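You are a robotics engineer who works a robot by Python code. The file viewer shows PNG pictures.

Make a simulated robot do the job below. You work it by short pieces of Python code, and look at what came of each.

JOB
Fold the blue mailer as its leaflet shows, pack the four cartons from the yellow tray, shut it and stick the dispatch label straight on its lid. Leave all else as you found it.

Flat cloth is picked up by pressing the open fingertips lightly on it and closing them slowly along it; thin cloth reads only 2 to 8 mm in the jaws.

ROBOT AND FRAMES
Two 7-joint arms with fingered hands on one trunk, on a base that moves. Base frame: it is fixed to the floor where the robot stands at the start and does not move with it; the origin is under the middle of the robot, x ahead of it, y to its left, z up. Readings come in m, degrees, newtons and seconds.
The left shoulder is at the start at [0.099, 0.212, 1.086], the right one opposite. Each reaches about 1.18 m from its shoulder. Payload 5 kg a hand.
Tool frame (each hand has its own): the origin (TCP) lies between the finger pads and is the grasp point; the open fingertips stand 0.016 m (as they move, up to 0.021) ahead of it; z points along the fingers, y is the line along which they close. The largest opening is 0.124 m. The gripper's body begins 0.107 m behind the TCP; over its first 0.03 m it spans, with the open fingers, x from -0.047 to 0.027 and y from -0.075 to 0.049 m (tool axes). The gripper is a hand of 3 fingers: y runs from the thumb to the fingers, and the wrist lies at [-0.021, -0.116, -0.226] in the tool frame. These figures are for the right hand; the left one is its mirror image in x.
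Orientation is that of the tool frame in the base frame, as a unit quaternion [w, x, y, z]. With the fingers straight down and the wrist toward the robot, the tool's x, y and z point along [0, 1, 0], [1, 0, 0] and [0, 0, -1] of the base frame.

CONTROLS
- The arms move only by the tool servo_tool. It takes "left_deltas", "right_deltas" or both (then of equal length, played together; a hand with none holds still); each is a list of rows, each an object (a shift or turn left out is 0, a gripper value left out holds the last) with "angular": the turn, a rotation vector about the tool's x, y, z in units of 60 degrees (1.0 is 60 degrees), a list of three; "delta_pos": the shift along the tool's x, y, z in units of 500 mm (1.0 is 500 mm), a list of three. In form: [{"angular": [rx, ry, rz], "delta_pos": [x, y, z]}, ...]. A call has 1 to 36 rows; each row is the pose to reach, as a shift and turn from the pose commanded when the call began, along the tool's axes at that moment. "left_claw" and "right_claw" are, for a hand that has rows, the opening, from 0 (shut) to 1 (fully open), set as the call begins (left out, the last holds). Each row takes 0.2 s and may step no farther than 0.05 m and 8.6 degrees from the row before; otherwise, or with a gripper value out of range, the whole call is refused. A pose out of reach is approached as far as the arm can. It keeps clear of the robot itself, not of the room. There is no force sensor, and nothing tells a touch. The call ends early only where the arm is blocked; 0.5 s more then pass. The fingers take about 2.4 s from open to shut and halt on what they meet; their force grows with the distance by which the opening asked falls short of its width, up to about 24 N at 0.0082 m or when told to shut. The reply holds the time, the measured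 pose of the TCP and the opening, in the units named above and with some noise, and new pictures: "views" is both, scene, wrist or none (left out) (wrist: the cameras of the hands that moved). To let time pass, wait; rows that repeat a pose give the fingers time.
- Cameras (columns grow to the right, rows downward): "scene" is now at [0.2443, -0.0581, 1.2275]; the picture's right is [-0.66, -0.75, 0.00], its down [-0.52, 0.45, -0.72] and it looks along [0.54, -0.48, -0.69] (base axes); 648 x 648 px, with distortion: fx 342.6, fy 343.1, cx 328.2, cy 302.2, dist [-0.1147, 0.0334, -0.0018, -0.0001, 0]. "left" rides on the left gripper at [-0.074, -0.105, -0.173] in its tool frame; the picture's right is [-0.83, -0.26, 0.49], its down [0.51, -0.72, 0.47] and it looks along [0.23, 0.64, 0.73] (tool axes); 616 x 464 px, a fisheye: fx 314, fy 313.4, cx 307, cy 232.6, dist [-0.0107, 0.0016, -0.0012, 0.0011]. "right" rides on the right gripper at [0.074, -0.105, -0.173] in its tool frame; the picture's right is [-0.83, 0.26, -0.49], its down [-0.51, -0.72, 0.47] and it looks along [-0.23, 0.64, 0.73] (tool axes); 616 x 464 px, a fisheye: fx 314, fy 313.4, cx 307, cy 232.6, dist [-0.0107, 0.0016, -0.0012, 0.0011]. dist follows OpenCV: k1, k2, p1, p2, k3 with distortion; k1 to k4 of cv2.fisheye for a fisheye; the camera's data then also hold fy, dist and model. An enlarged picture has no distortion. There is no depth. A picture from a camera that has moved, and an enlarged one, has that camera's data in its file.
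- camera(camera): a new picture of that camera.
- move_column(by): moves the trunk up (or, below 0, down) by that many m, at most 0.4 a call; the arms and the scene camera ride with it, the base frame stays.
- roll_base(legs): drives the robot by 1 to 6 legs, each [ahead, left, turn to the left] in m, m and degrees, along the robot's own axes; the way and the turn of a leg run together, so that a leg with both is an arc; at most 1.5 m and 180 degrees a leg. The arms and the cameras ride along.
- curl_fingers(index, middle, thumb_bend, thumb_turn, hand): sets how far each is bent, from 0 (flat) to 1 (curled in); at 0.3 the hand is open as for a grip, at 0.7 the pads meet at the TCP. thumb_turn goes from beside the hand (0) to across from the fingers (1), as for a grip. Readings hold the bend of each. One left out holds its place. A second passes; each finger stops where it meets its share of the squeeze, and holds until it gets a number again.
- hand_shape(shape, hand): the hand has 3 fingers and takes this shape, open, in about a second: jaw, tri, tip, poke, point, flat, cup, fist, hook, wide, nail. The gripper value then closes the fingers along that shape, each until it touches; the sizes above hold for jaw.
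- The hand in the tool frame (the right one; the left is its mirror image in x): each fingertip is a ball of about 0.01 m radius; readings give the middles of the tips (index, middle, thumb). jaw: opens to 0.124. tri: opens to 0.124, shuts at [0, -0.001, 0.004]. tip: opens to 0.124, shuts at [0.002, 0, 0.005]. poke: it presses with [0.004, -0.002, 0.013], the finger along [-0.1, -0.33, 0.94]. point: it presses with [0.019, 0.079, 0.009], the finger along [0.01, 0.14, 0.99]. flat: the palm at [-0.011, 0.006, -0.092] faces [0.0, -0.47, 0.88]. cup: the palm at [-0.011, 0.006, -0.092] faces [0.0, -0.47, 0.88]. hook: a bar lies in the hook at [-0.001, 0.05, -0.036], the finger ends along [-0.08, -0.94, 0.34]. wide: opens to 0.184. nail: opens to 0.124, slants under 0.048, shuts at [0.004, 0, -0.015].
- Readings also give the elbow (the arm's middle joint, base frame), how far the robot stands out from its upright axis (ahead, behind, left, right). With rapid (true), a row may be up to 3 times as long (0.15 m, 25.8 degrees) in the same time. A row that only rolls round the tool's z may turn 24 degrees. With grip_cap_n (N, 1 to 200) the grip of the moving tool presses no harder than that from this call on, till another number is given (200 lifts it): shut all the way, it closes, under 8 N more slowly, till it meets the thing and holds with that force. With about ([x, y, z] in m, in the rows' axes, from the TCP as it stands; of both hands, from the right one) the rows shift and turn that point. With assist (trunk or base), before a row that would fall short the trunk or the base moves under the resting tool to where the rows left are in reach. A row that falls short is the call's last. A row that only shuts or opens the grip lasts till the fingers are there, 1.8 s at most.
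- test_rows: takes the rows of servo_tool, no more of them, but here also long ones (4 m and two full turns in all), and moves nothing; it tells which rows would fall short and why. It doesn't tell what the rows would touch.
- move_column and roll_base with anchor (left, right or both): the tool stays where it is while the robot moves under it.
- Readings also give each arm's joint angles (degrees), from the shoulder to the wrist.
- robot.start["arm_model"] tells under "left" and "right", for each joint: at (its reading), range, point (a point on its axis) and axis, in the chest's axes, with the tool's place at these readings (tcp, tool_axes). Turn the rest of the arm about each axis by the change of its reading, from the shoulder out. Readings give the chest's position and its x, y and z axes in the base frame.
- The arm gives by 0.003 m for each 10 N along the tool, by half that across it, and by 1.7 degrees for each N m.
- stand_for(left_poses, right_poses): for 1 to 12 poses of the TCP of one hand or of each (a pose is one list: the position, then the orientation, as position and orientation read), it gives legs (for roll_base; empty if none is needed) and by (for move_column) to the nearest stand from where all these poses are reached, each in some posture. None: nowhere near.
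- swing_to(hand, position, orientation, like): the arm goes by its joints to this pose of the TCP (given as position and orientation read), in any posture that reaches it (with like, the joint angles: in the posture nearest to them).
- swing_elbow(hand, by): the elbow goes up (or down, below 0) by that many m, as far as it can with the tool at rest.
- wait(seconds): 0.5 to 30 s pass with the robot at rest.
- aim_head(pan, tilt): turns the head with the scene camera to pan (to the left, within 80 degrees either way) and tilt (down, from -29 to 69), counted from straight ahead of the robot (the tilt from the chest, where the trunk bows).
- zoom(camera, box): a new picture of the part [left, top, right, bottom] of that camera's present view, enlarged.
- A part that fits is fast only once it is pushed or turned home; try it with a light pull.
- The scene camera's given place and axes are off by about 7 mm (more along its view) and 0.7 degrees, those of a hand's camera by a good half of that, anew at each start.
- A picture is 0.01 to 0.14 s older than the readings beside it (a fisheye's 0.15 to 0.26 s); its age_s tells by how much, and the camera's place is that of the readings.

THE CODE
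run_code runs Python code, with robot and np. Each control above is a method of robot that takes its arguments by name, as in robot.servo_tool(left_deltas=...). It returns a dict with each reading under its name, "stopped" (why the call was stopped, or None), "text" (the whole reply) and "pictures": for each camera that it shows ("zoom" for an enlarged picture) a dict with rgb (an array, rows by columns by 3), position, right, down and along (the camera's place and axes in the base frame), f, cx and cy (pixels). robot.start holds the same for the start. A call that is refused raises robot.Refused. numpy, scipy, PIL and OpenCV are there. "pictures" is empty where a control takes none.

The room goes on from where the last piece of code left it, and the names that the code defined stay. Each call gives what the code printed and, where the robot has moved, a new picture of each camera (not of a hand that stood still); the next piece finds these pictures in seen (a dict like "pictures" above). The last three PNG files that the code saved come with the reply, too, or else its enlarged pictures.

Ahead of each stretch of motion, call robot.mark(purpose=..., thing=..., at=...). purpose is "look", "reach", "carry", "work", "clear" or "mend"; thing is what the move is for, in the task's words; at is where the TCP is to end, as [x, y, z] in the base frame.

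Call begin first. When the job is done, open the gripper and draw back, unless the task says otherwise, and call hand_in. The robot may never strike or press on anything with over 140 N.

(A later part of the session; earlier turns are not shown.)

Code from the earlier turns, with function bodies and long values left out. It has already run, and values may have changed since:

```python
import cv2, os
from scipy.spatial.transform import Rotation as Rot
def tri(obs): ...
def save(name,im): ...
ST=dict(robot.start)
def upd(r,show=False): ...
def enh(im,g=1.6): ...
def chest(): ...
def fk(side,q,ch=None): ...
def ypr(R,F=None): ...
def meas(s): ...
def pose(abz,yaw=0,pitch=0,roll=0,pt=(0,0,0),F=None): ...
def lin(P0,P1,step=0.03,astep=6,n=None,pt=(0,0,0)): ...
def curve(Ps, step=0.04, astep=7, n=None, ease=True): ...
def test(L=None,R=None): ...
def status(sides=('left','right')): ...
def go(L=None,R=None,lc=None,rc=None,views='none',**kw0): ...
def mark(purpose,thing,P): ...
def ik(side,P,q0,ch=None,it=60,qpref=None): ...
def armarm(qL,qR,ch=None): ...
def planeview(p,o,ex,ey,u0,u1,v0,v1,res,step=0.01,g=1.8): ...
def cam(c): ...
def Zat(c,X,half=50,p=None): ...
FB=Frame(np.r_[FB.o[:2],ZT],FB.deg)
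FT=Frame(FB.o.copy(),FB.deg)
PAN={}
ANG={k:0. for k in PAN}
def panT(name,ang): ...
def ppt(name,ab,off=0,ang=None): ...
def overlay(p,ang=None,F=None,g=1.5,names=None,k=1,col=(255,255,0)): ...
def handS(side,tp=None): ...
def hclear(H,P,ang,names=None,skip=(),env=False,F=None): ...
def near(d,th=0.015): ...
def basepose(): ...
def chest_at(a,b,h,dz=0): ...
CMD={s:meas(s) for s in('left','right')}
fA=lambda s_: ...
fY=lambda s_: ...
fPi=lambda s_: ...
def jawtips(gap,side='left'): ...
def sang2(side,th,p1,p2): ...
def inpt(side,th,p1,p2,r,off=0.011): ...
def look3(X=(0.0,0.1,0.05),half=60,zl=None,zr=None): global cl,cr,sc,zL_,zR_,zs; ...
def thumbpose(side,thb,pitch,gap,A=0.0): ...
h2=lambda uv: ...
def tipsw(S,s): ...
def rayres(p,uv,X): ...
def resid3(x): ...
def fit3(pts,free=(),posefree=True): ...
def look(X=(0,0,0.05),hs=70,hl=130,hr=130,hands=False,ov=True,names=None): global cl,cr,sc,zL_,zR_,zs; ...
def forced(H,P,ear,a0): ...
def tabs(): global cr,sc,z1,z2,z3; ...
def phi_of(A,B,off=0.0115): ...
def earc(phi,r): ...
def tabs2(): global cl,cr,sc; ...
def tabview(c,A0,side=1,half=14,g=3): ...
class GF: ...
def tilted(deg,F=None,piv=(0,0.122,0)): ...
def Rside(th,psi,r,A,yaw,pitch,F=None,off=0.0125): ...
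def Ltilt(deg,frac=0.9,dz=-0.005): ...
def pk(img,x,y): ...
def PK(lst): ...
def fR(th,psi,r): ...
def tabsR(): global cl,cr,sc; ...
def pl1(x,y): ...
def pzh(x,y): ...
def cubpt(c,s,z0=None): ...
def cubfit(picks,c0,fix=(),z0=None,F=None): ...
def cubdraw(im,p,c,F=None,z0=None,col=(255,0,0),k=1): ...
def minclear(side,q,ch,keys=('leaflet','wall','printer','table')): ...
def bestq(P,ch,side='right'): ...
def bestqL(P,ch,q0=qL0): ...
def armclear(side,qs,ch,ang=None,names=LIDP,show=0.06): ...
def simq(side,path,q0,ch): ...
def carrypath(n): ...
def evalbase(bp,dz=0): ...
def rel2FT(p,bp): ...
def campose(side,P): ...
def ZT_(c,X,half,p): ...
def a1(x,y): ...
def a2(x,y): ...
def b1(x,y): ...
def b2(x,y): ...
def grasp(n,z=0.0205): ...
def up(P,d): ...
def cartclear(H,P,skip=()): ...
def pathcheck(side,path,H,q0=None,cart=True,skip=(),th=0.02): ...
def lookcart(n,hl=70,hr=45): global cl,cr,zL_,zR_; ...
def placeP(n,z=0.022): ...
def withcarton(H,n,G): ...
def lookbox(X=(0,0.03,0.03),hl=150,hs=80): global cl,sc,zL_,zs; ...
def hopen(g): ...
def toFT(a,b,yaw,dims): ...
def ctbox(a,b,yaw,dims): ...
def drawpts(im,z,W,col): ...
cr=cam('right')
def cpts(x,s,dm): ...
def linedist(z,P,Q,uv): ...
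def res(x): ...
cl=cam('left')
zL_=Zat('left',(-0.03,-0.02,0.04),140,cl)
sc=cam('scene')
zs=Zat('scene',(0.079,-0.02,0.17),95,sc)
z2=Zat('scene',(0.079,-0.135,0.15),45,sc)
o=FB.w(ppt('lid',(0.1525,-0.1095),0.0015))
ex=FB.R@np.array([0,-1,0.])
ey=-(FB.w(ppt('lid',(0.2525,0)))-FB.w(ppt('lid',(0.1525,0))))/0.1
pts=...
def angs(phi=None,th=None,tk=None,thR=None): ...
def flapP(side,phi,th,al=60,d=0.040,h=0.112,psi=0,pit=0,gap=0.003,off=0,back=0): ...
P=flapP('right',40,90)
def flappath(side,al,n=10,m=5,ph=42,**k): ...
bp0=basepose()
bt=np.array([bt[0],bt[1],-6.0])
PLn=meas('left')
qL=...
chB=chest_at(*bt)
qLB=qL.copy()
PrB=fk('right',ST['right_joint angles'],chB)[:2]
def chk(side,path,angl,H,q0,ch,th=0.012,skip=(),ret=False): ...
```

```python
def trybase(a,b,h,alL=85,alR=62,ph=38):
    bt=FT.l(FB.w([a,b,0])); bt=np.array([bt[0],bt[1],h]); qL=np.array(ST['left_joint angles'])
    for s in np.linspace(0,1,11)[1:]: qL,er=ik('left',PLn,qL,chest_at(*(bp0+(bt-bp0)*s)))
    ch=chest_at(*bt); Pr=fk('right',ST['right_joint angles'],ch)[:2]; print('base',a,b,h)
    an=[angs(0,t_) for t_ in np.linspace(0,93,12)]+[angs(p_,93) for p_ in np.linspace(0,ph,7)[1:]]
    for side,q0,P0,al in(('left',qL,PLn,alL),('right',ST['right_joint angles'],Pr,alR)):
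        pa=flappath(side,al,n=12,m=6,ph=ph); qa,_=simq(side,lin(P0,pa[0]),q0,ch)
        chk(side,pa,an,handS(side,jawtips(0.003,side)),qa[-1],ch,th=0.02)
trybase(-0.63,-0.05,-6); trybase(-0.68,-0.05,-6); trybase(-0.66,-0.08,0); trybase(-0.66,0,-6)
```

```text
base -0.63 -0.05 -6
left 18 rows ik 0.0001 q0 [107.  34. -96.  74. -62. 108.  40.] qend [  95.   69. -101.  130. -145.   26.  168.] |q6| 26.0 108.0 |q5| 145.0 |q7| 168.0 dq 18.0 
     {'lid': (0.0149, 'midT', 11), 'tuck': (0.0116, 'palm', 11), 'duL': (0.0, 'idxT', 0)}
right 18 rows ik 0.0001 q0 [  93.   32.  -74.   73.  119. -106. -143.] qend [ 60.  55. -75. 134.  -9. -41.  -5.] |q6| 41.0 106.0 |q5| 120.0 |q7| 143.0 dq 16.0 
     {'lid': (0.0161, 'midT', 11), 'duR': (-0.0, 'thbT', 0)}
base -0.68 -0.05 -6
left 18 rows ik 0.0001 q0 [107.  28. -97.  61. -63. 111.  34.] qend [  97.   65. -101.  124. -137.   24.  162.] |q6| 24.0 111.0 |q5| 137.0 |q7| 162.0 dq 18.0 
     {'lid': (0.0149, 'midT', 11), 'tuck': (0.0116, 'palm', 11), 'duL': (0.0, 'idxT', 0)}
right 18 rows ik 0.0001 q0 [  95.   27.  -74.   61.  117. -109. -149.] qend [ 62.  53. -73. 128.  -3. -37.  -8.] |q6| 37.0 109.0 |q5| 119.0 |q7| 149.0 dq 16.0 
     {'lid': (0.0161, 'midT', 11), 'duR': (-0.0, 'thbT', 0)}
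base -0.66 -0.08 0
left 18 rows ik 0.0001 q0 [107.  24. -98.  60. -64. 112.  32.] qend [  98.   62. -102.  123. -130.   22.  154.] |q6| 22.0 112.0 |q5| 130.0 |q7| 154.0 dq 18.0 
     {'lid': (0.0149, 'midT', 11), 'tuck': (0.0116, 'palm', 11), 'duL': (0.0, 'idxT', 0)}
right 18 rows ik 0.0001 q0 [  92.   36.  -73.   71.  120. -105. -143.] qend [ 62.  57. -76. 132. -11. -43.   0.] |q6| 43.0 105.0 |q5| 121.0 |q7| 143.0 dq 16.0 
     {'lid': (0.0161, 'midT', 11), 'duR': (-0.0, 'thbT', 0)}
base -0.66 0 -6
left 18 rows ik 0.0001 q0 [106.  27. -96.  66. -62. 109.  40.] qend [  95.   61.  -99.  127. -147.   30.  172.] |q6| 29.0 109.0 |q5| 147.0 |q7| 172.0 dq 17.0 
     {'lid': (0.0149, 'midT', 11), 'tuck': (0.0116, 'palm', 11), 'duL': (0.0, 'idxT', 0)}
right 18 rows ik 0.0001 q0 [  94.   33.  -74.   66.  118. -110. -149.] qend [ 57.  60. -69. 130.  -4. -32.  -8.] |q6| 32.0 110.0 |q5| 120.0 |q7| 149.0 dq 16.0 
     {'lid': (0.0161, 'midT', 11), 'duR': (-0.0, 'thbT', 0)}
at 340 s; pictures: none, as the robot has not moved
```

```python
GT=0.040
def tuckP(phi,th,d,pitch,yaw=0,b=0.0,gap=None,press=0.0,roll=0):
    tp=jawtips(gap or GT,'right')
    return pose(ppt('tuck',(0.307+d,b),-(0.0125-press),angs(phi,93,th)),yaw,pitch,roll,pt=tp[2])
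TK=[(38,0,0.056,0),(40,20,0.053,3),(42,40,0.049,8),(46,60,0.045,14),(51,80,0.041,21),(57,98,0.037,28),(62,109,0.035,33),(66,110,0.034,31),(72,108,0.033,26)]
Hr=handS('right',jawtips(GT,'right'))
for k in TK:
    P=tuckP(*k); an=angs(k[0],93,k[1]); d1=hclear(Hr,P,an,names=['lid','tuck','front'],skip=('thbT',),env=True)
    print(k,'thumb',FB.l(P[0]+P[1]@jawtips(GT,'right')[2]).round(3),'tip',ppt('tuck',(0.375,0),-0.0015,an).round(4),near(d1,0.03))
for a in(-0.63,-0.68,-0.73):
    bt=FT.l(FB.w([a,-0.05,0])); ch=chest_at(bt[0],bt[1],-6)
    q0,_=ik('right',flapP('right',38,93,62),[60,55,-75,134,-9,-41,-5],ch)
    pa=curve([flapP('right',38,93,62),flapP('right',38,93,62,back=0.05)]+[tuckP(*k) for k in TK])
    q=chk('right',pa,angs(38,93,0),Hr,q0,ch,th=-1); print(q[::3].round(0))
```

```text
(38, 0, 0.056, 0) thumb [-0.045 -0.     0.247] tip [-0.0607  0.      0.2491] {'tuck': (0.0042, 'thb2')}
(40, 20, 0.053, 3) thumb [-0.064 -0.     0.228] tip [-0.082   0.      0.2262] {'tuck': (0.007, 'thb2')}
(42, 40, 0.049, 8) thumb [-0.074 -0.     0.207] tip [-0.0946  0.      0.1981] {'lid': (0.018, 'idxT'), 'tuck': (0.0089, 'thb2')}
(46, 60, 0.045, 14) thumb [-0.082  0.     0.179] tip [-0.1005  0.      0.1622] {'lid': (0.0065, 'idxT'), 'tuck': (0.0065, 'idxT')}
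(51, 80, 0.041, 21) thumb [-0.083 -0.     0.152] tip [-0.0953  0.      0.126 ] {'lid': (0.0022, 'idxT'), 'tuck': (0.0072, 'idxT')}
(57, 98, 0.037, 28) thumb [-0.08  -0.     0.128] tip [-0.0822  0.      0.0956] {'lid': (0.0026, 'idxT'), 'tuck': (0.0091, 'thb2')}
(62, 109, 0.035, 33) thumb [-0.077  0.     0.112] tip [-0.0708  0.      0.0783] {'lid': (0.0038, 'idxT'), 'tuck': (0.008, 'thb2')}
(66, 110, 0.034, 31) thumb [-0.079 -0.     0.102] tip [-0.0694  0.      0.0678] {'lid': (0.0012, 'idxT'), 'tuck': (0.0072, 'thb2'), 'front': (0.024, 'thb2')}
(72, 108, 0.033, 26) thumb [-0.082  0.     0.087] tip [-0.0703  0.      0.0524] {'lid': (-0.0056, 'idxT'), 'tuck': (0.0059, 'thb2'), 'front': (0.0112, 'thb2')}
right 26 rows ik 0.0 q0 [ 59.  57. -75. 138. -10. -43.  -5.] qend [ 59.  27. -76. 129. -14. -97.  75.] |q6| 43.0 115.0 |q5| 26.0 |q7| 76.0 dq 12.0 
     {}
[[  59.   57.  -75.  138.  -10.  -43.   -5.]
 [  59.   52.  -72.  142.   -7.  -57.    0.]
 [  60.   43.  -67.  142.   -0.  -74.    9.]
 [  62.   33.  -60.  138.    6.  -90.   18.]
 [  63.   23.  -53.  132.   10. -103.   28.]
 [  63.   14.  -46.  125.   13. -113.   39.]
 [  69.   18.  -54.  124.   23. -115.   63.]
 [  63.   25.  -68.  132.   -2. -105.   70.]
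 [  59.   27.  -77.  129.  -19.  -97.   76.]]
right 26 rows ik 0.0 q0 [ 63.  55. -75. 132.  -5. -40.  -6.] qend [ 50.  23. -62. 123. -17. -89.  63.] |q6| 40.0 113.0 |q5| 21.0 |q7| 64.0 dq 7.0 
     {}
[[  63.   55.  -75.  132.   -5.  -40.   -6.]
 [  63.   51.  -72.  136.   -2.  -53.   -0.]
 [  63.   43.  -67.  136.    3.  -69.    9.]
 [  65.   33.  -60.  132.    9.  -85.   19.]
 [  67.   24.  -54.  125.   14.  -98.   29.]
 [  67.   16.  -48.  118.   16. -108.   40.]
 [  64.   12.  -45.  117.   15. -113.   50.]
 [  55.   20.  -56.  126.   -6.  -99.   57.]
 [  50.   23.  -63.  124.  -21.  -88.   64.]]
right 26 rows ik 0.0 q0 [ 67.  53. -75. 126.  -1. -36.  -7.] qend [ 54.  22. -61. 117. -13. -85.  64.] |q6| 36.0 108.0 |q5| 20.0 |q7| 65.0 dq 7.0 
     {}
[[  67.   53.  -75.  126.   -1.  -36.   -7.]
 [  66.   50.  -72.  130.    1.  -49.   -1.]
 [  67.   42.  -67.  130.    6.  -65.    8.]
 [  68.   33.  -61.  125.   12.  -80.   18.]
 [  70.   25.  -55.  119.   16.  -92.   29.]
 [  71.   17.  -49.  111.   19. -102.   40.]
 [  68.   13.  -46.  110.   18. -108.   51.]
 [  59.   20.  -56.  120.   -3.  -94.   58.]
 [  53.   23.  -62.  118.  -18.  -84.   65.]]
at 340 s; pictures: none, as the robot has not moved
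```

```python
bt=FT.l(FB.w([-0.67,-0.05,0])); bt=np.array([bt[0],bt[1],-6.0]); bp0=basepose()
hm=np.radians((bp0[2]+bt[2])/2); dd=bt[:2]-bp0[:2]
leg=[float(dd[0]*np.cos(hm)+dd[1]*np.sin(hm)),float(-dd[0]*np.sin(hm)+dd[1]*np.cos(hm)),float(bt[2]-bp0[2])]; print(leg)
mark('reach','dust flaps of the blue mailer',flapP('left',0,0,85))
r=upd(robot.roll_base(legs=[leg],anchor='left')); print(r.get('stopped'))
for s in('left','right'): CMD[s]=meas(s)
print(basepose(),bt); status()
```

```text
[-0.1449017584735677, 0.4797031497014636, -11.82]
None
[-0.6894  0.1654 -5.88  ] [-0.6924  0.1636 -6.    ]
left tcp [-0.0471 -0.0203  0.1222] ypr [-89.8   1.   -2.2] err mm [0. 0. 0.] deg 0.0 gap 0.0918 jaw [0.41, 0.4, 0.41, 0.99]
    tips [[-0.0075, 0.0549, 0.0041], [0.0159, 0.0549, 0.0053], [-0.0002, -0.0566, 0.0043]] -> [[-0.0545, -0.0753, 0.1194], [-0.0312, -0.0752, 0.1173], [-0.0477, 0.0362, 0.1169]]
    q [106.5, 41.5, -105.5, 102.5, -66.8, 44.1, 137.7] elbow [-0.25  0.46  0.47]
right tcp [-0.0405 -0.5073  0.3599] ypr [30.1 -0.  -0.2] err mm [0. 0. 0.] deg 0.0 gap 0.0415 wide [0.57, 0.57, 0.57, 1.0]
    tips [[0.009, 0.0295, 0.0037], [-0.0157, 0.0302, 0.0045], [-0.0002, -0.0306, 0.0033]] -> [[-0.0195, -0.4847, 0.3562], [-0.0065, -0.5057, 0.3554], [-0.0669, -0.5228, 0.3566]]
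    q [101.8, 83.0, -71.0, 107.4, 96.8, -66.4, -5.6] elbow [-0.54 -0.73  0.48]
at 350 s; pictures: scene, right, left
```

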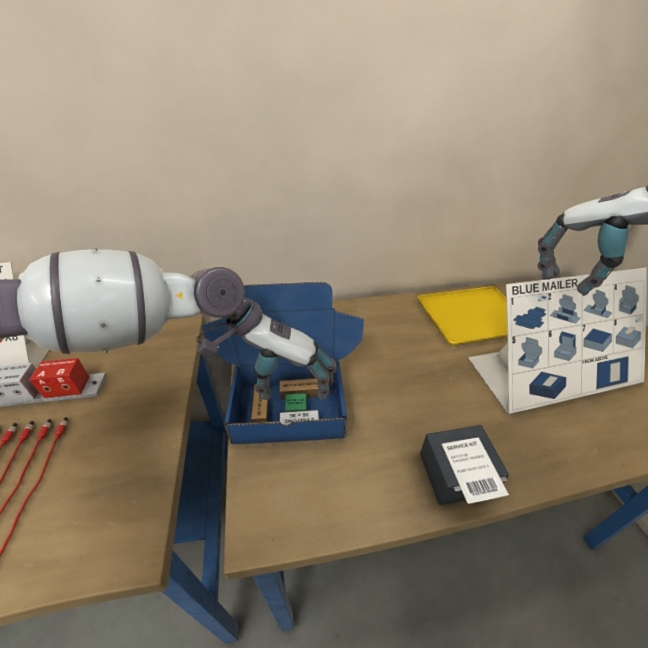

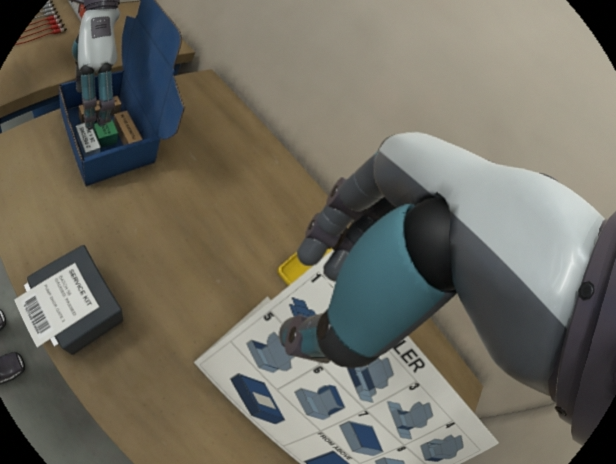

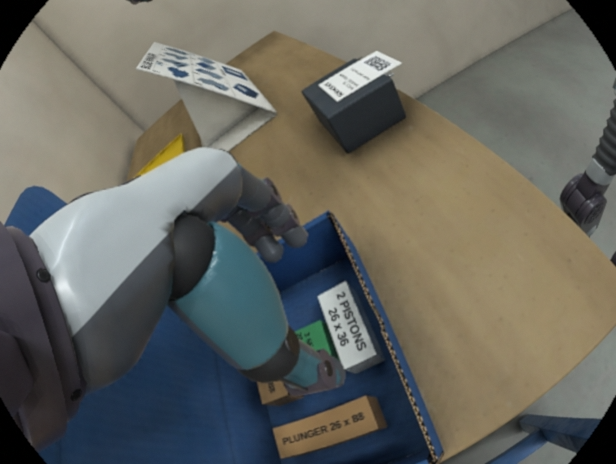

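```python
look((0.02,0,0.13),hs=100,hl=220,hr=105,names=['base','front','back','lid','tuck','duL','duR','spL','spR'])
XL=(-0.27,-0.168,0.075)
ls=ZT_('scene',XL,50,sc); ll=ZT_('left',XL,60,cl); lr=ZT_('right',XL,65,cr)
save('b.png',np.hstack([cv2.resize(enh(z['rgb'],1.2),(640,640)) for z in(ls,ll,lr)]))
print(ls['rgb'].shape,ll['rgb'].shape,lr['rgb'].shape)
```

```text
(648, 648, 3) (616, 616, 3) (616, 616, 3)
at 350 s; pictures: a.png, b.png
```

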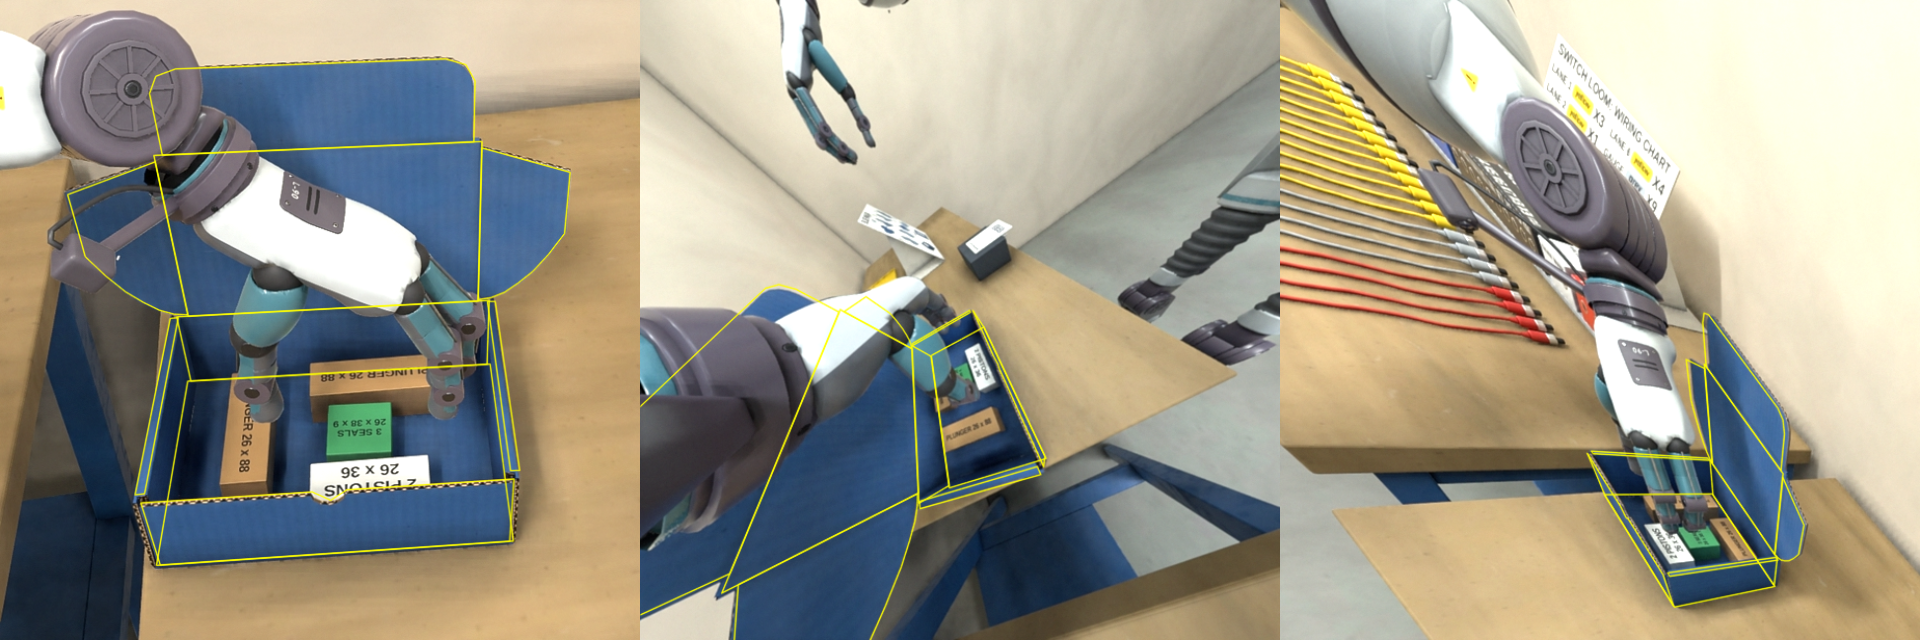

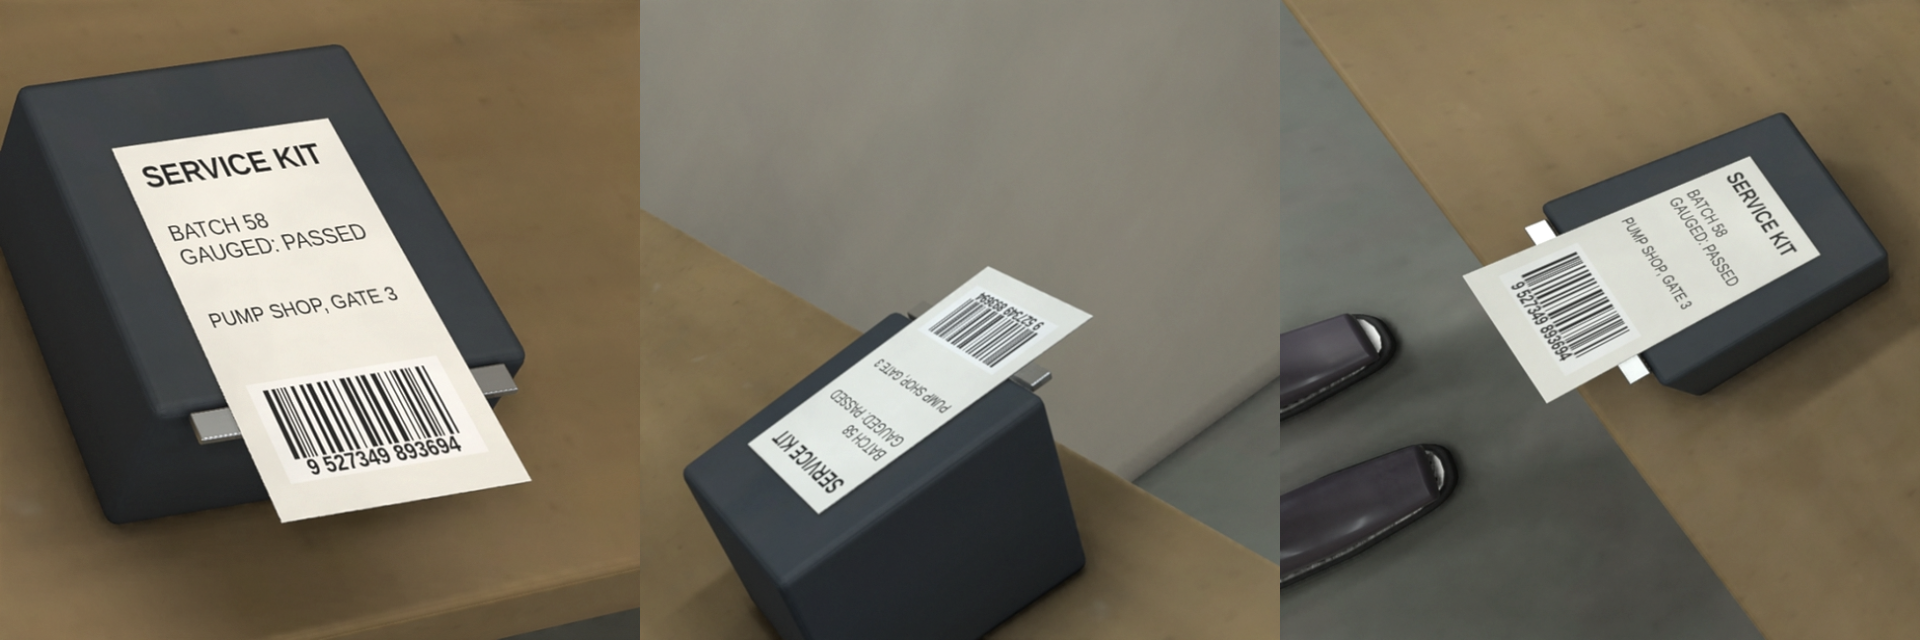

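```python
def LP(x,y):
    i=int(x//640); p=(ls,ll,lr)[i]; k=p['rgb'].shape[0]/640
    return (p,((x-640*i+0.5)*k-0.5,(y+0.5)*k-0.5))
LB={}
for nm,pp in {'BL':[(112,148),(819,514),(1749,156)],'BR':[(328,118),(748,444),(1820,255)],'FR':[(532,481),(988,266),(1547,403)],'FL':[(281,522),(1093,316),(1463,275)],
   'barL':[(202,441),(1052,374),(1525,228)],'barR':[(518,388),(922,300),(1631,384)],'prFL':[(158,415),(1042,398),(1545,207)],'prBL':[(22,92),(782,586),(1782,114)],'prFLb':[(112,523),(1086,568)]}.items():
    X,er=tri([LP(*p) for p in pp]); LB[nm]=X; print(nm,FT.l(X).round(4),er)
print([round(float(np.linalg.norm(LB[a]-LB[b])),4) for a,b in(('BL','BR'),('FL','FR'),('BL','FL'),('BR','FR'))])
```

```text
BL [-0.2054 -0.133   0.0749] [0.0019, 0.0018, 0.0005]
BR [-0.2079 -0.2096  0.0747] [0.0021, 0.0022, 0.0004]
FR [-0.3222 -0.2055  0.0748] [0.0027, 0.0026, 0.0006]
FL [-0.3194 -0.1289  0.0748] [0.0026, 0.0024, 0.0006]
barL [-0.2949 -0.1182  0.073 ] [0.0022, 0.002, 0.0006]
barR [-0.298  -0.2183  0.074 ] [0.0026, 0.0026, 0.0005]
prFL [-0.2855 -0.1104  0.0718] [0.0027, 0.0022, 0.0008]
prBL [-0.1786 -0.1141  0.0714] [0.0021, 0.0019, 0.0004]
prFLb [-0.2855 -0.1116 -0.0017] [0.0018, 0.0018]
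[0.0767, 0.0767, 0.1141, 0.1143]
at 350 s; pictures: none, as the robot has not moved
```

```python
ch=chest(); AL={'left':84,'right':60}
def fP(side,phi,th,**k): return flapP(side,phi,th,AL[side],**k)
preL=fP('left',0,0,back=0.042,psi=10); preR=fP('right',0,0,back=0.045,psi=10)
print(FB.l(preL[0]),ypr(preL[1]),FB.l(preR[0]),ypr(preR[1]))
pR=curve([CMD['right'],pose([0.02,-0.36,0.33],95,0,-10),pose([0.06,-0.23,0.27],150,0,-24),preR],step=0.04,astep=7.5)
pL=curve([CMD['left'],pose([-0.04,0.04,0.175],-105,0,3),pose([0.005,0.125,0.24],-138,0,5),pose([0.06,0.155,0.25],-165,0,6),preL],step=0.04,astep=7,n=len(pR))
qL=chk('left',pL,ANG,handS('left',jawtips(0.05,'left')),ST['left_joint angles'],ch,th=0.03); print(armclear('left',qL,ch,show=0.05))
qR=chk('right',pR,ANG,handS('right',jawtips(0.04,'right')),ST['right_joint angles'],ch,th=0.03); print(armclear('right',qR,ch,show=0.05)); armarm(qL,qR,ch)
fl=lambda s:[fP(s,0,0,psi=10)]+[fP(s,0,t_) for t_ in np.linspace(10,93,12)]+[fP(s,p_,93) for p_ in np.linspace(0,38,7)[1:]]
an=[ANG]+[angs(0,t_) for t_ in np.linspace(10,93,12)]+[angs(p_,93) for p_ in np.linspace(0,38,7)[1:]]
qL2=chk('left',fl('left'),an,handS('left',jawtips(0.003,'left')),qL[-1],ch,th=0.02); qR2=chk('right',fl('right'),an,handS('right',jawtips(0.003,'right')),qR[-1],ch,th=0.02); armarm(qL2,qR2,ch)
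r=test(L=pL+fl('left'),R=pR+fl('right'))
```

```text
[0.0742 0.1562 0.233 ] [-169.9988   -0.884     6.1559] [ 0.0708 -0.1756  0.2288] [169.9988  -0.884  -30.1559]
left 22 rows ik 0.0 q0 [ 107.   43. -105.  103.  -66.   46.  134.] qend [109.  32. -96.  65. -57. 109.  45.] |q6| 46.0 109.0 |q5| 66.0 |q7| 134.0 dq 5.0 
     {'duL': (0.0246, 'midT', 21)}
{'tuck': (0.036, 'back', 21)}
right 22 rows ik 0.0 q0 [102.  82. -71. 107.  99. -66. -10.] qend [  93.   34.  -70.   70.  121. -104. -138.] |q6| 66.0 104.0 |q5| 122.0 |q7| 138.0 dq 7.0 
     {'duR': (0.0254, 'thbT', 21)}
{}
arm-arm (np.float64(0.304), 'back', 'back', 21)
left 19 rows ik 0.0001 q0 [106.  31. -97.  64. -59. 106.  43.] qend [  96.   65. -102.  125. -143.   24.  166.] |q6| 24.0 106.0 |q5| 143.0 |q7| 166.0 dq 18.0 
     {'lid': (0.0149, 'midT', 12), 'tuck': (0.0134, 'palm', 12), 'duL': (-0.0023, 'midT', 0)}
right 19 rows ik 0.0001 q0 [  91.   32.  -71.   68.  119. -102. -140.] qend [ 57.  53. -70. 129.  -7. -36.  -9.] |q6| 36.0 102.0 |q5| 119.0 |q7| 140.0 dq 15.0 
     {'lid': (0.0163, 'midT', 12), 'duR': (-0.002, 'midT', 0)}
arm-arm (np.float64(0.117), 'back', 'back', 18)
every row is in reach
left fingertips at the last pose, as now bent (base frame): [[0.87, -0.157, 0.982], [0.887, -0.161, 0.999], [0.905, -0.051, 0.984]]
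right fingertips at the last pose, as now bent (base frame): [[0.831, -0.279, 0.979], [0.84, -0.283, 1.001], [0.813, -0.338, 0.985]]
at 350 s; pictures: scene
```

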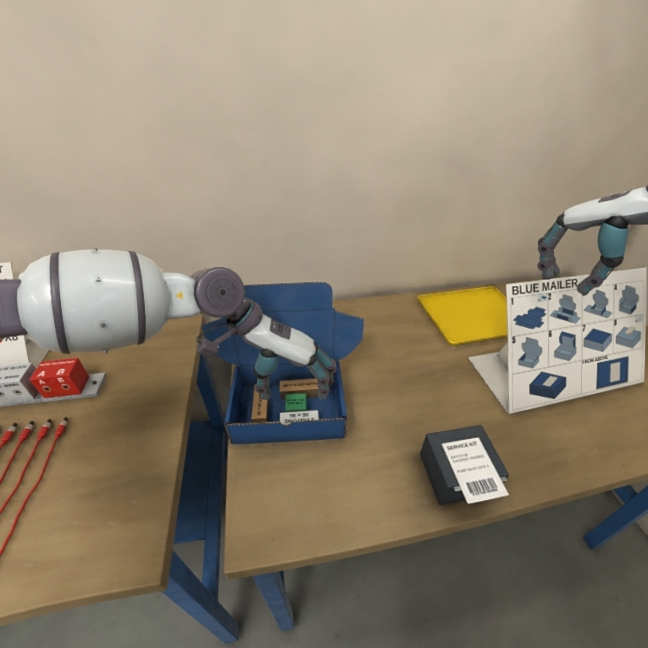

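```python
SL=fP('left',0,0,psi=8); SR=fP('right',0,0,psi=8)
pR=curve([CMD['right'],pose([0.02,-0.36,0.33],95,0,-10),pose([0.06,-0.23,0.27],150,0,-24),preR,SR],step=0.04,astep=7.5)
pL=curve([CMD['left'],pose([-0.04,0.04,0.175],-105,0,3),pose([0.005,0.125,0.24],-138,0,5),pose([0.06,0.155,0.25],-165,0,6),preL,SL],step=0.04,astep=7,n=len(pR))
qL=chk('left',pL,ANG,handS('left',jawtips(0.04,'left')),ST['left_joint angles'],ch,th=0.03)
qR=chk('right',pR,ANG,handS('right',jawtips(0.036,'right')),ST['right_joint angles'],ch,th=0.03)
mark('reach','dust flaps of the blue mailer',SL)
r=go(L=pL,R=pR,lc=0.04/0.124,rc=0.036/0.184)
status()
def look3(XL,XR,Xs=(0.04,0,0.15),hs=105,hl=110,hr=110,names=None,ang=None):
    global sc,cl,cr,zs,zL_,zR_
    sc=cam('scene'); cl=cam('left'); cr=cam('right'); zs=Zat('scene',Xs,hs,sc); zL_=Zat('left',XL,hl,cl); zR_=Zat('right',XR,hr,cr)
    ims=[cv2.resize(overlay(z,ang=ang,g=g,names=names or ['back','lid','tuck','duL','duR','spL','spR']),(640,640)) for z,g in((zs,1.5),(zL_,1.7),(zR_,1.7))]
    save('a.png',np.hstack(ims))
look3((0.07,0.13,0.16),(0.07,-0.13,0.16))
```

```text
left 24 rows ik 0.0002 q0 [ 107.   43. -105.  103.  -66.   46.  134.] qend [106.  31. -97.  64. -59. 107.  41.] |q6| 46.0 108.0 |q5| 66.0 |q7| 134.0 dq 5.0 
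     {'lid': (0.0246, 'midT', 23), 'tuck': (0.0254, 'palm', 23), 'duL': (0.0165, 'midT', 22)}
right 24 rows ik 0.0 q0 [102.  82. -71. 107.  99. -66. -10.] qend [  91.   31.  -71.   67.  119. -103. -142.] |q6| 66.0 104.0 |q5| 122.0 |q7| 142.0 dq 7.0 
     {'lid': (0.0244, 'midT', 23), 'duR': (0.0148, 'midT', 23)}
left tcp [0.078  0.1519 0.1898] ypr [-172.1   -1.     6.3] err mm [ 2.3 -0.  -1.4] deg 0.3 gap 0.0404 jaw [0.57, 0.57, 0.57, 1.0]
    tips [[-0.008, 0.0304, 0.0046], [0.0166, 0.0291, 0.0038], [-0.0005, -0.0303, 0.0034]] -> [[0.0469, 0.1551, 0.1838], [0.0515, 0.1312, 0.1874], [0.108, 0.1562, 0.1869]]
    q [105.9, 30.5, -96.0, 63.3, -59.9, 107.4, 41.1] elbow [-0.2   0.37  0.47]
right tcp [ 0.0762 -0.1515  0.1901] ypr [171.9  -1.  -30.3] err mm [0.7 2.  0.2] deg 0.2 gap 0.0373 wide [0.58, 0.58, 0.58, 1.0]
    tips [[0.0091, 0.0281, 0.0041], [-0.0151, 0.0279, 0.0039], [-0.0001, -0.0286, 0.0042]] -> [[0.0477, -0.1532, 0.1815], [0.0506, -0.1327, 0.1939], [0.1049, -0.1533, 0.187]]
    q [90.6, 30.6, -69.6, 66.7, 117.7, -103.9, -141.6] elbow [-0.21 -0.47  0.37]
at 356 s; pictures: scene, right, left, a.png
```

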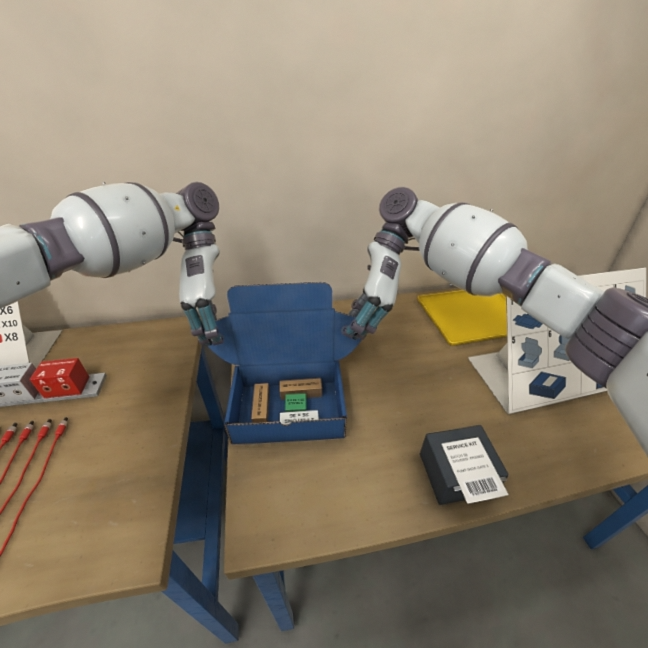

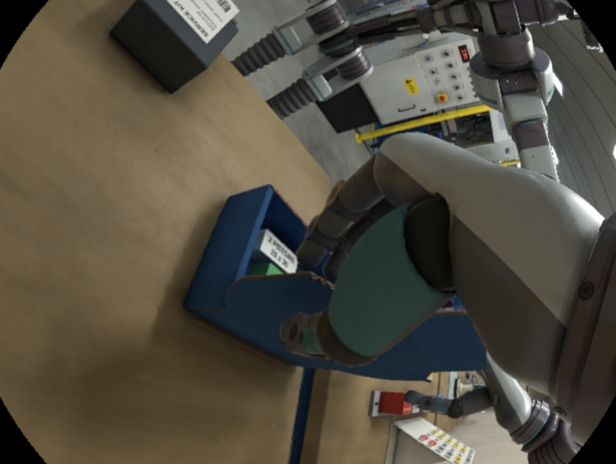

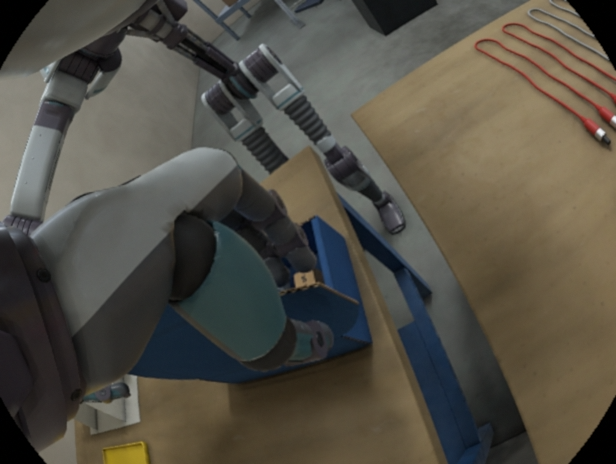

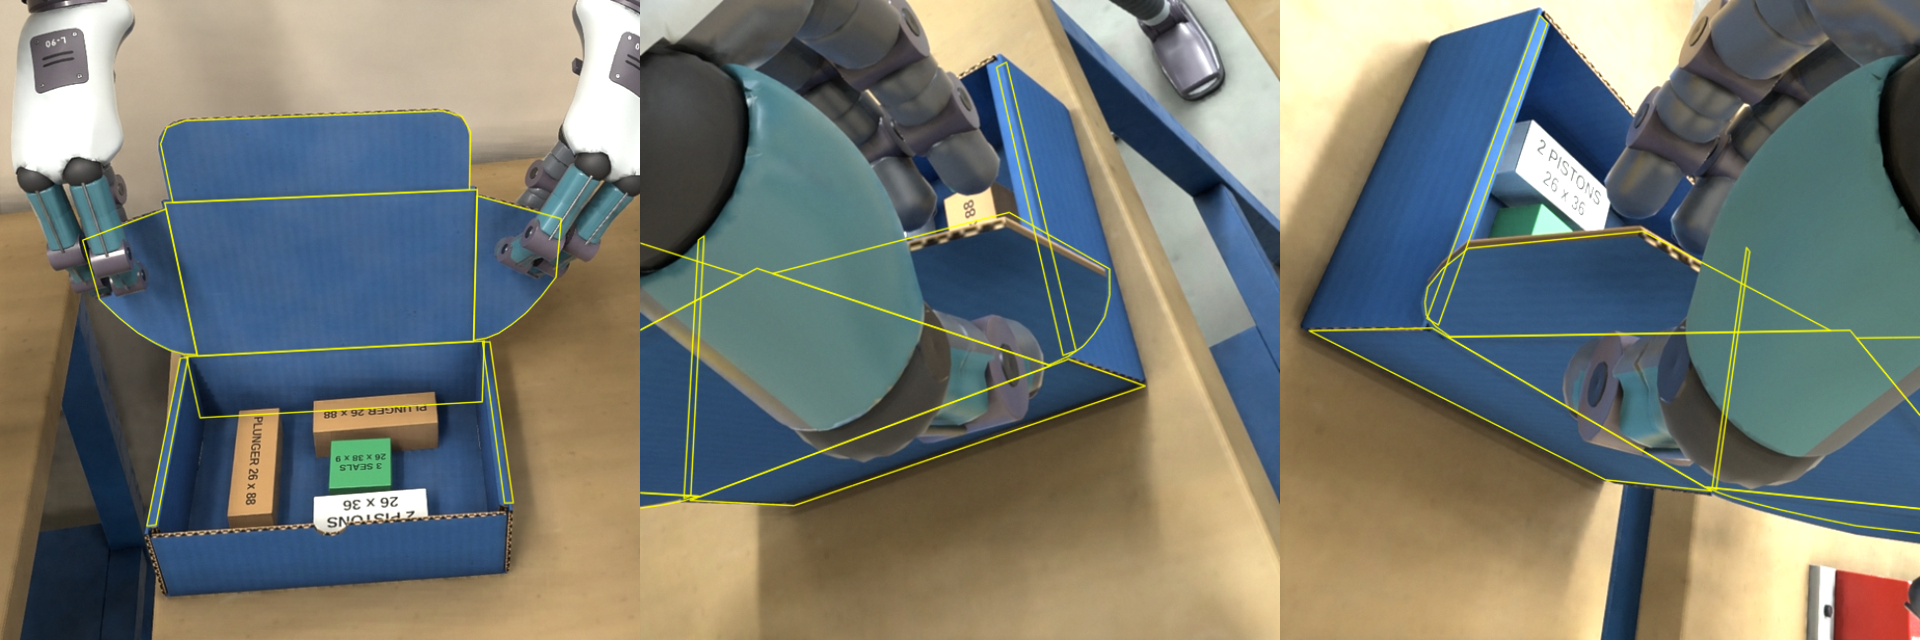

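```python
TH=95
mark('work','dust flaps of the blue mailer',fP('left',0,TH))
r=go(L=[fP('left',0,3,psi=5)],R=[fP('right',0,3,psi=5)],lc=0,rc=0,grip_cap_n=12)
r=go(L=[fP('left',0,8)]*2,R=[fP('right',0,8)]*2)
status()
ths=np.linspace(8,TH,13)[1:]
if max(ST['left_finger_gap'],ST['right_finger_gap'])<0.008:
    r=go(L=[fP('left',0,t_) for t_ in ths],R=[fP('right',0,t_) for t_ in ths])
    status()
look3((0.05,0.11,0.12),(0.05,-0.11,0.12),ang=angs(0,TH))
```

```text
left tcp [0.0724 0.1497 0.1905] ypr [-172.2   -0.8    6.4] err mm [ 2.3 -1.9 -0.7] deg 0.3 gap 0.0001 jaw [0.7, 0.7, 0.69, 1.0]
    tips [[-0.0087, 0.0061, 0.0055], [0.0161, 0.0095, 0.0046], [0.0004, -0.0114, 0.0026]] -> [[0.0653, 0.1568, 0.184], [0.0653, 0.132, 0.1876], [0.0838, 0.1506, 0.1881]]
    q [106.1, 31.1, -95.8, 64.7, -59.7, 107.2, 41.9] elbow [-0.2   0.38  0.46]
right tcp [ 0.0716 -0.1517  0.1895] ypr [172.   -0.9 -30.2] err mm [ 1.6  1.4 -0.3] deg 0.1 gap 0.0013 wide [0.7, 0.7, 0.7, 1.0]
    tips [[0.0076, 0.0075, 0.0051], [-0.0158, 0.0101, 0.0033], [0.0, -0.0098, 0.0027]] -> [[0.0637, -0.1546, 0.1811], [0.0636, -0.1351, 0.1944], [0.0815, -0.1517, 0.1873]]
    q [91.1, 31.5, -70.6, 68.4, 118.6, -103.0, -141.0] elbow [-0.22 -0.48  0.37]
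left tcp [0.0348 0.1043 0.1893] ypr [-85.    0.    6.8] err mm [ 1.1 -1.5 -1.3] deg 0.1 gap 0.0001 jaw [0.71, 0.7, 0.69, 1.0]
    tips [[-0.0094, 0.0054, 0.0045], [0.0162, 0.0092, 0.0038], [0.0004, -0.0114, 0.0026]] -> [[0.0265, 0.0982, 0.1837], [0.0521, 0.0966, 0.1875], [0.0345, 0.1158, 0.1868]]
    q [109.7, 51.3, -100.8, 98.7, -67.0, 49.3, 129.7] elbow [-0.3   0.51  0.49]
right tcp [ 0.0329 -0.1043  0.1905] ypr [ 85.    0.4 -30.7] err mm [0.7 1.3 1.3] deg 0.4 gap 0.0003 wide [0.71, 0.71, 0.7, 1.0]
    tips [[0.0079, 0.0072, 0.0044], [-0.0162, 0.0081, 0.0031], [0.0002, -0.0112, 0.0038]] -> [[0.029, -0.0967, 0.1827], [0.0491, -0.0976, 0.1962], [0.0337, -0.1156, 0.1871]]
    q [86.4, 48.1, -75.0, 113.9, 64.9, -49.3, -27.8] elbow [-0.3  -0.59  0.37]
at 363 s; pictures: scene, right, left, a.png
```

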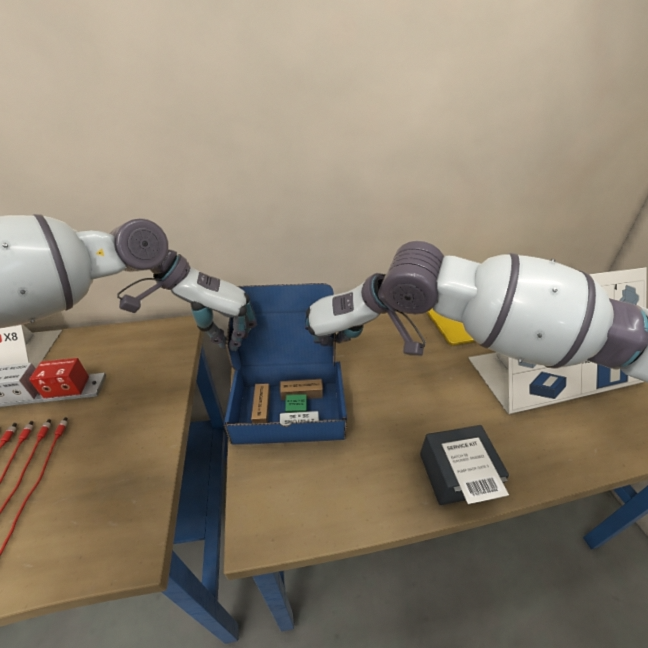

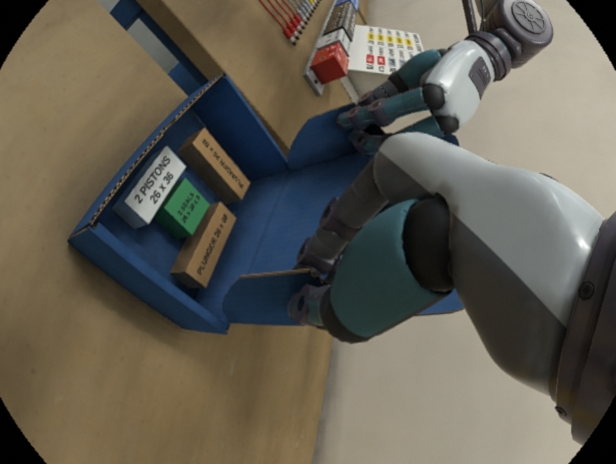

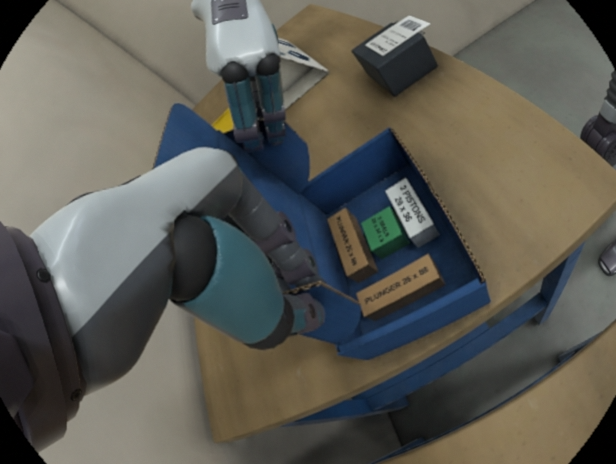

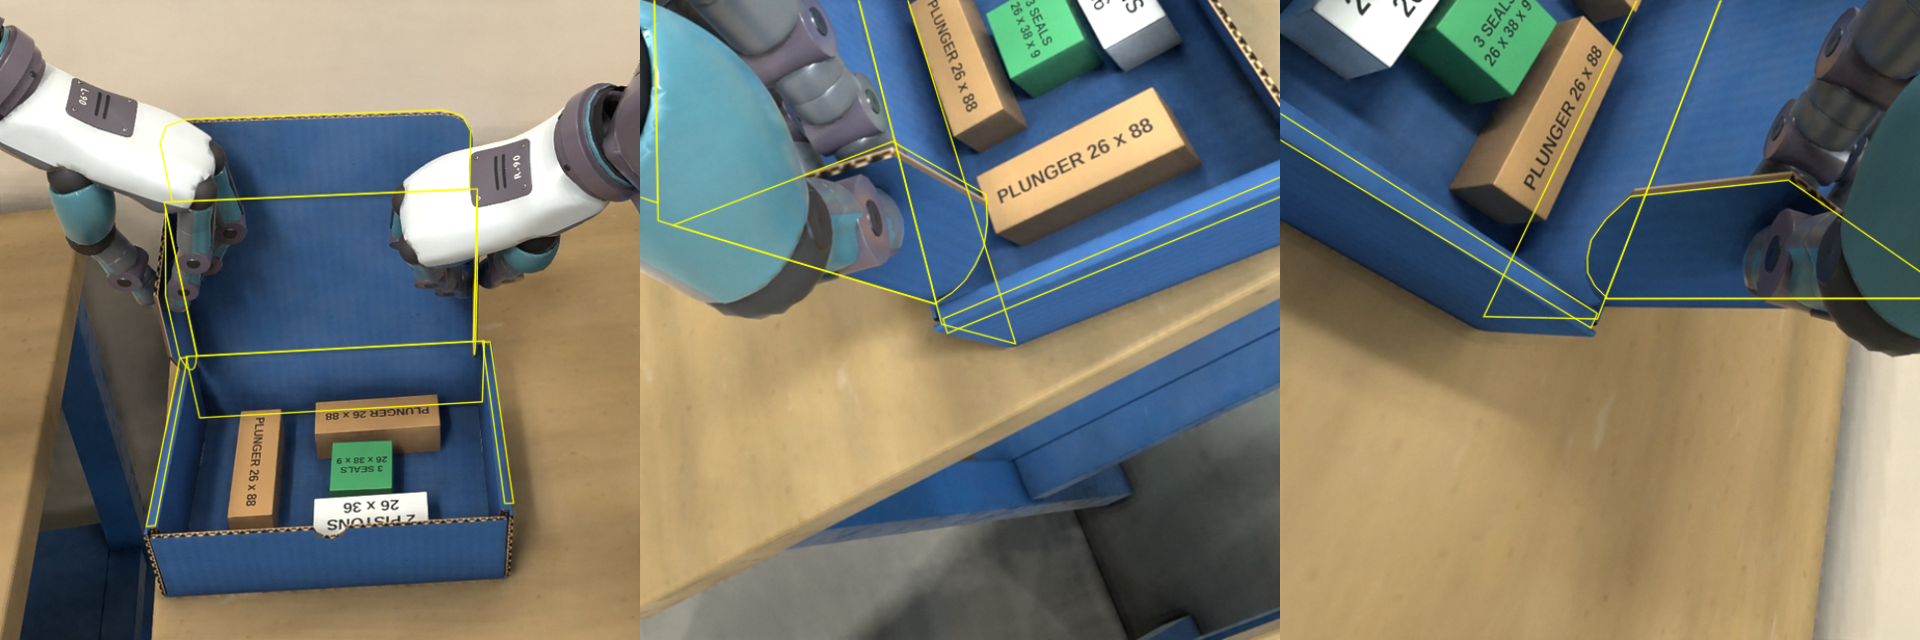

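```python
za=Zat('scene',(0.05,0.108,0.13),30,sc); zb=Zat('scene',(0.05,-0.108,0.13),30,sc)
save('a.png',np.hstack([overlay(z,ang=angs(0,TH),g=1.6,names=['back','lid','duL','duR','spL','spR']) for z in(za,zb)]))
```

```text
at 363 s; pictures: a.png
```

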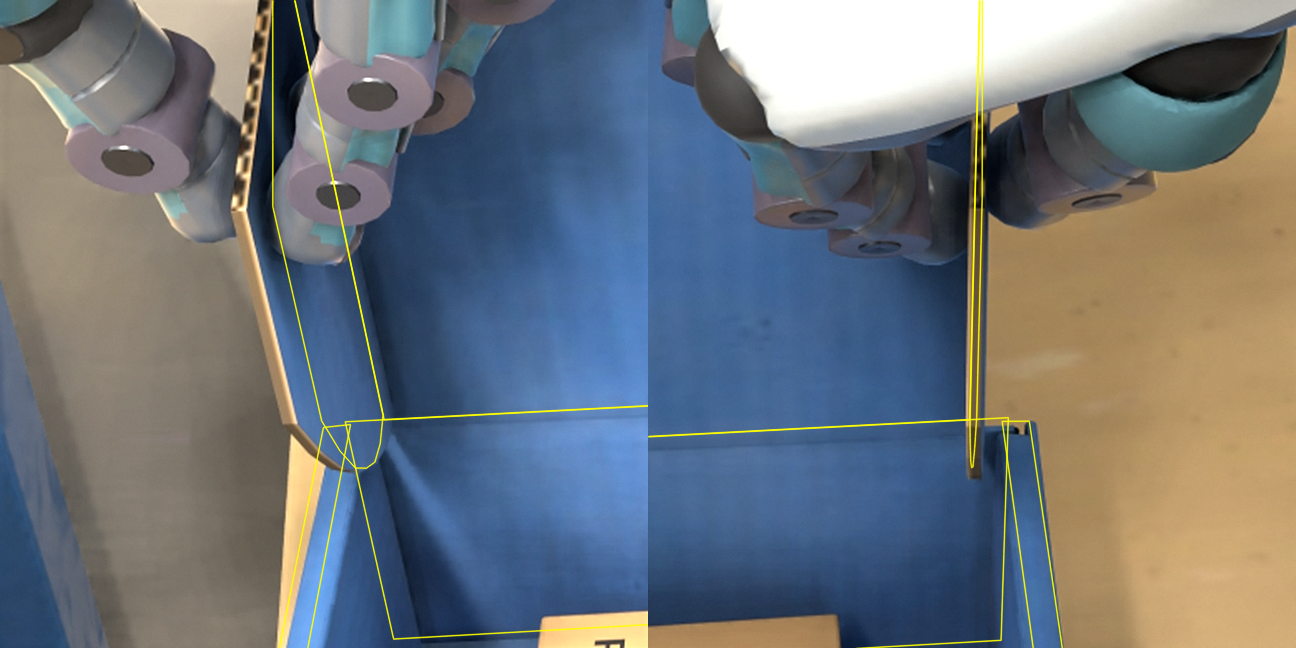

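```python
PH=40
phs=np.linspace(0,PH,9)
pL=[fP('left',p_,102) for p_ in phs]; pR=[fP('right',p_,96) for p_ in phs]
q=chk('left',pL,[angs(p_,95) for p_ in phs],handS('left'),ST['left_joint angles'],chest(),th=0.012)
r=test(L=pL,R=pR)
```

```text
left 9 rows ik 0.0001 q0 [ 111.   52. -103.  101.  -72.   45.  140.] qend [  71.   65.  -75.  127. -153.   30.  172.] |q6| 27.0 45.0 |q5| 153.0 |q7| 172.0 dq 14.0 
     {'lid': (0.0091, 'mid1', 0), 'tuck': (0.009, 'mid1', 0), 'duL': (-0.0063, 'thbT', 0)}
every row is in reach
left fingertips at the last pose, as now bent (base frame): [[0.88, -0.116, 0.977], [0.896, -0.12, 0.996], [0.887, -0.099, 0.982]]
right fingertips at the last pose, as now bent (base frame): [[0.823, -0.298, 0.975], [0.829, -0.301, 0.998], [0.818, -0.316, 0.982]]
at 363 s; pictures: scene
```

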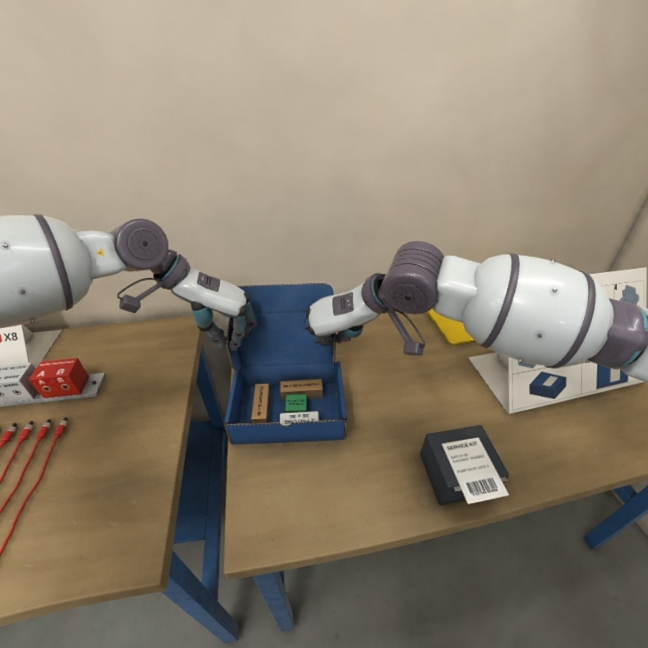

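```python
PH=38; phs=np.linspace(0,PH,9)
pL=[fP('left',p_,np.interp(p_,[0,18,PH],[101,101,96])) for p_ in phs]; pR=[fP('right',p_,96) for p_ in phs]
q=chk('left',pL,[angs(p_,95) for p_ in phs],handS('left'),ST['left_joint angles'],chest(),th=0.005)
mark('work','lid of the blue mailer',pL[-1])
r=go(L=pL,R=pR); status()
look3((0.0,0.10,0.10),(0.0,-0.10,0.10),Xs=(0,0,0.13),ang=angs(PH,93),names=['base','front','back','lid','tuck','duL','duR','spL','spR'],hl=130,hr=130)
```

```text
left 9 rows ik 0.0 q0 [ 111.   52. -103.  101.  -71.   46.  139.] qend [  94.   65.  -99.  126. -148.   25.  172.] |q6| 25.0 46.0 |q5| 148.0 |q7| 172.0 dq 11.0 
     {'duL': (-0.0055, 'thbT', 0)}
left tcp [-0.0271  0.1049  0.1411] ypr [-85.4   3.9  45. ] err mm [ 0.9 -0.1  2.1] deg 0.2 gap 0.0007 jaw [0.71, 0.71, 0.69, 1.0]
    tips [[-0.0094, 0.0054, 0.0045], [0.0154, 0.0091, 0.003], [0.0004, -0.0114, 0.0026]] -> [[-0.0301, 0.0986, 0.1317], [-0.0134, 0.0975, 0.1505], [-0.0259, 0.1163, 0.1388]]
    q [88.8, 65.5, -92.6, 125.8, -144.1, 26.5, 167.3] elbow [-0.41  0.59  0.41]
right tcp [-0.031  -0.1035  0.1418] ypr [ 85.6   3.9 -68.7] err mm [-2.6  1.4  4.9] deg 0.3 gap 0.0003 wide [0.71, 0.7, 0.7, 1.0]
    tips [[0.0088, 0.0082, 0.0047], [-0.0156, 0.0075, 0.0043], [0.0003, -0.0108, 0.003]] -> [[-0.0291, -0.0948, 0.1325], [-0.0208, -0.0977, 0.1553], [-0.0291, -0.1144, 0.1397]]
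    q [56.1, 52.2, -68.1, 129.2, -9.2, -38.4, -6.4] elbow [-0.42 -0.62  0.24]
at 365 s; pictures: scene, right, left, a.png
```

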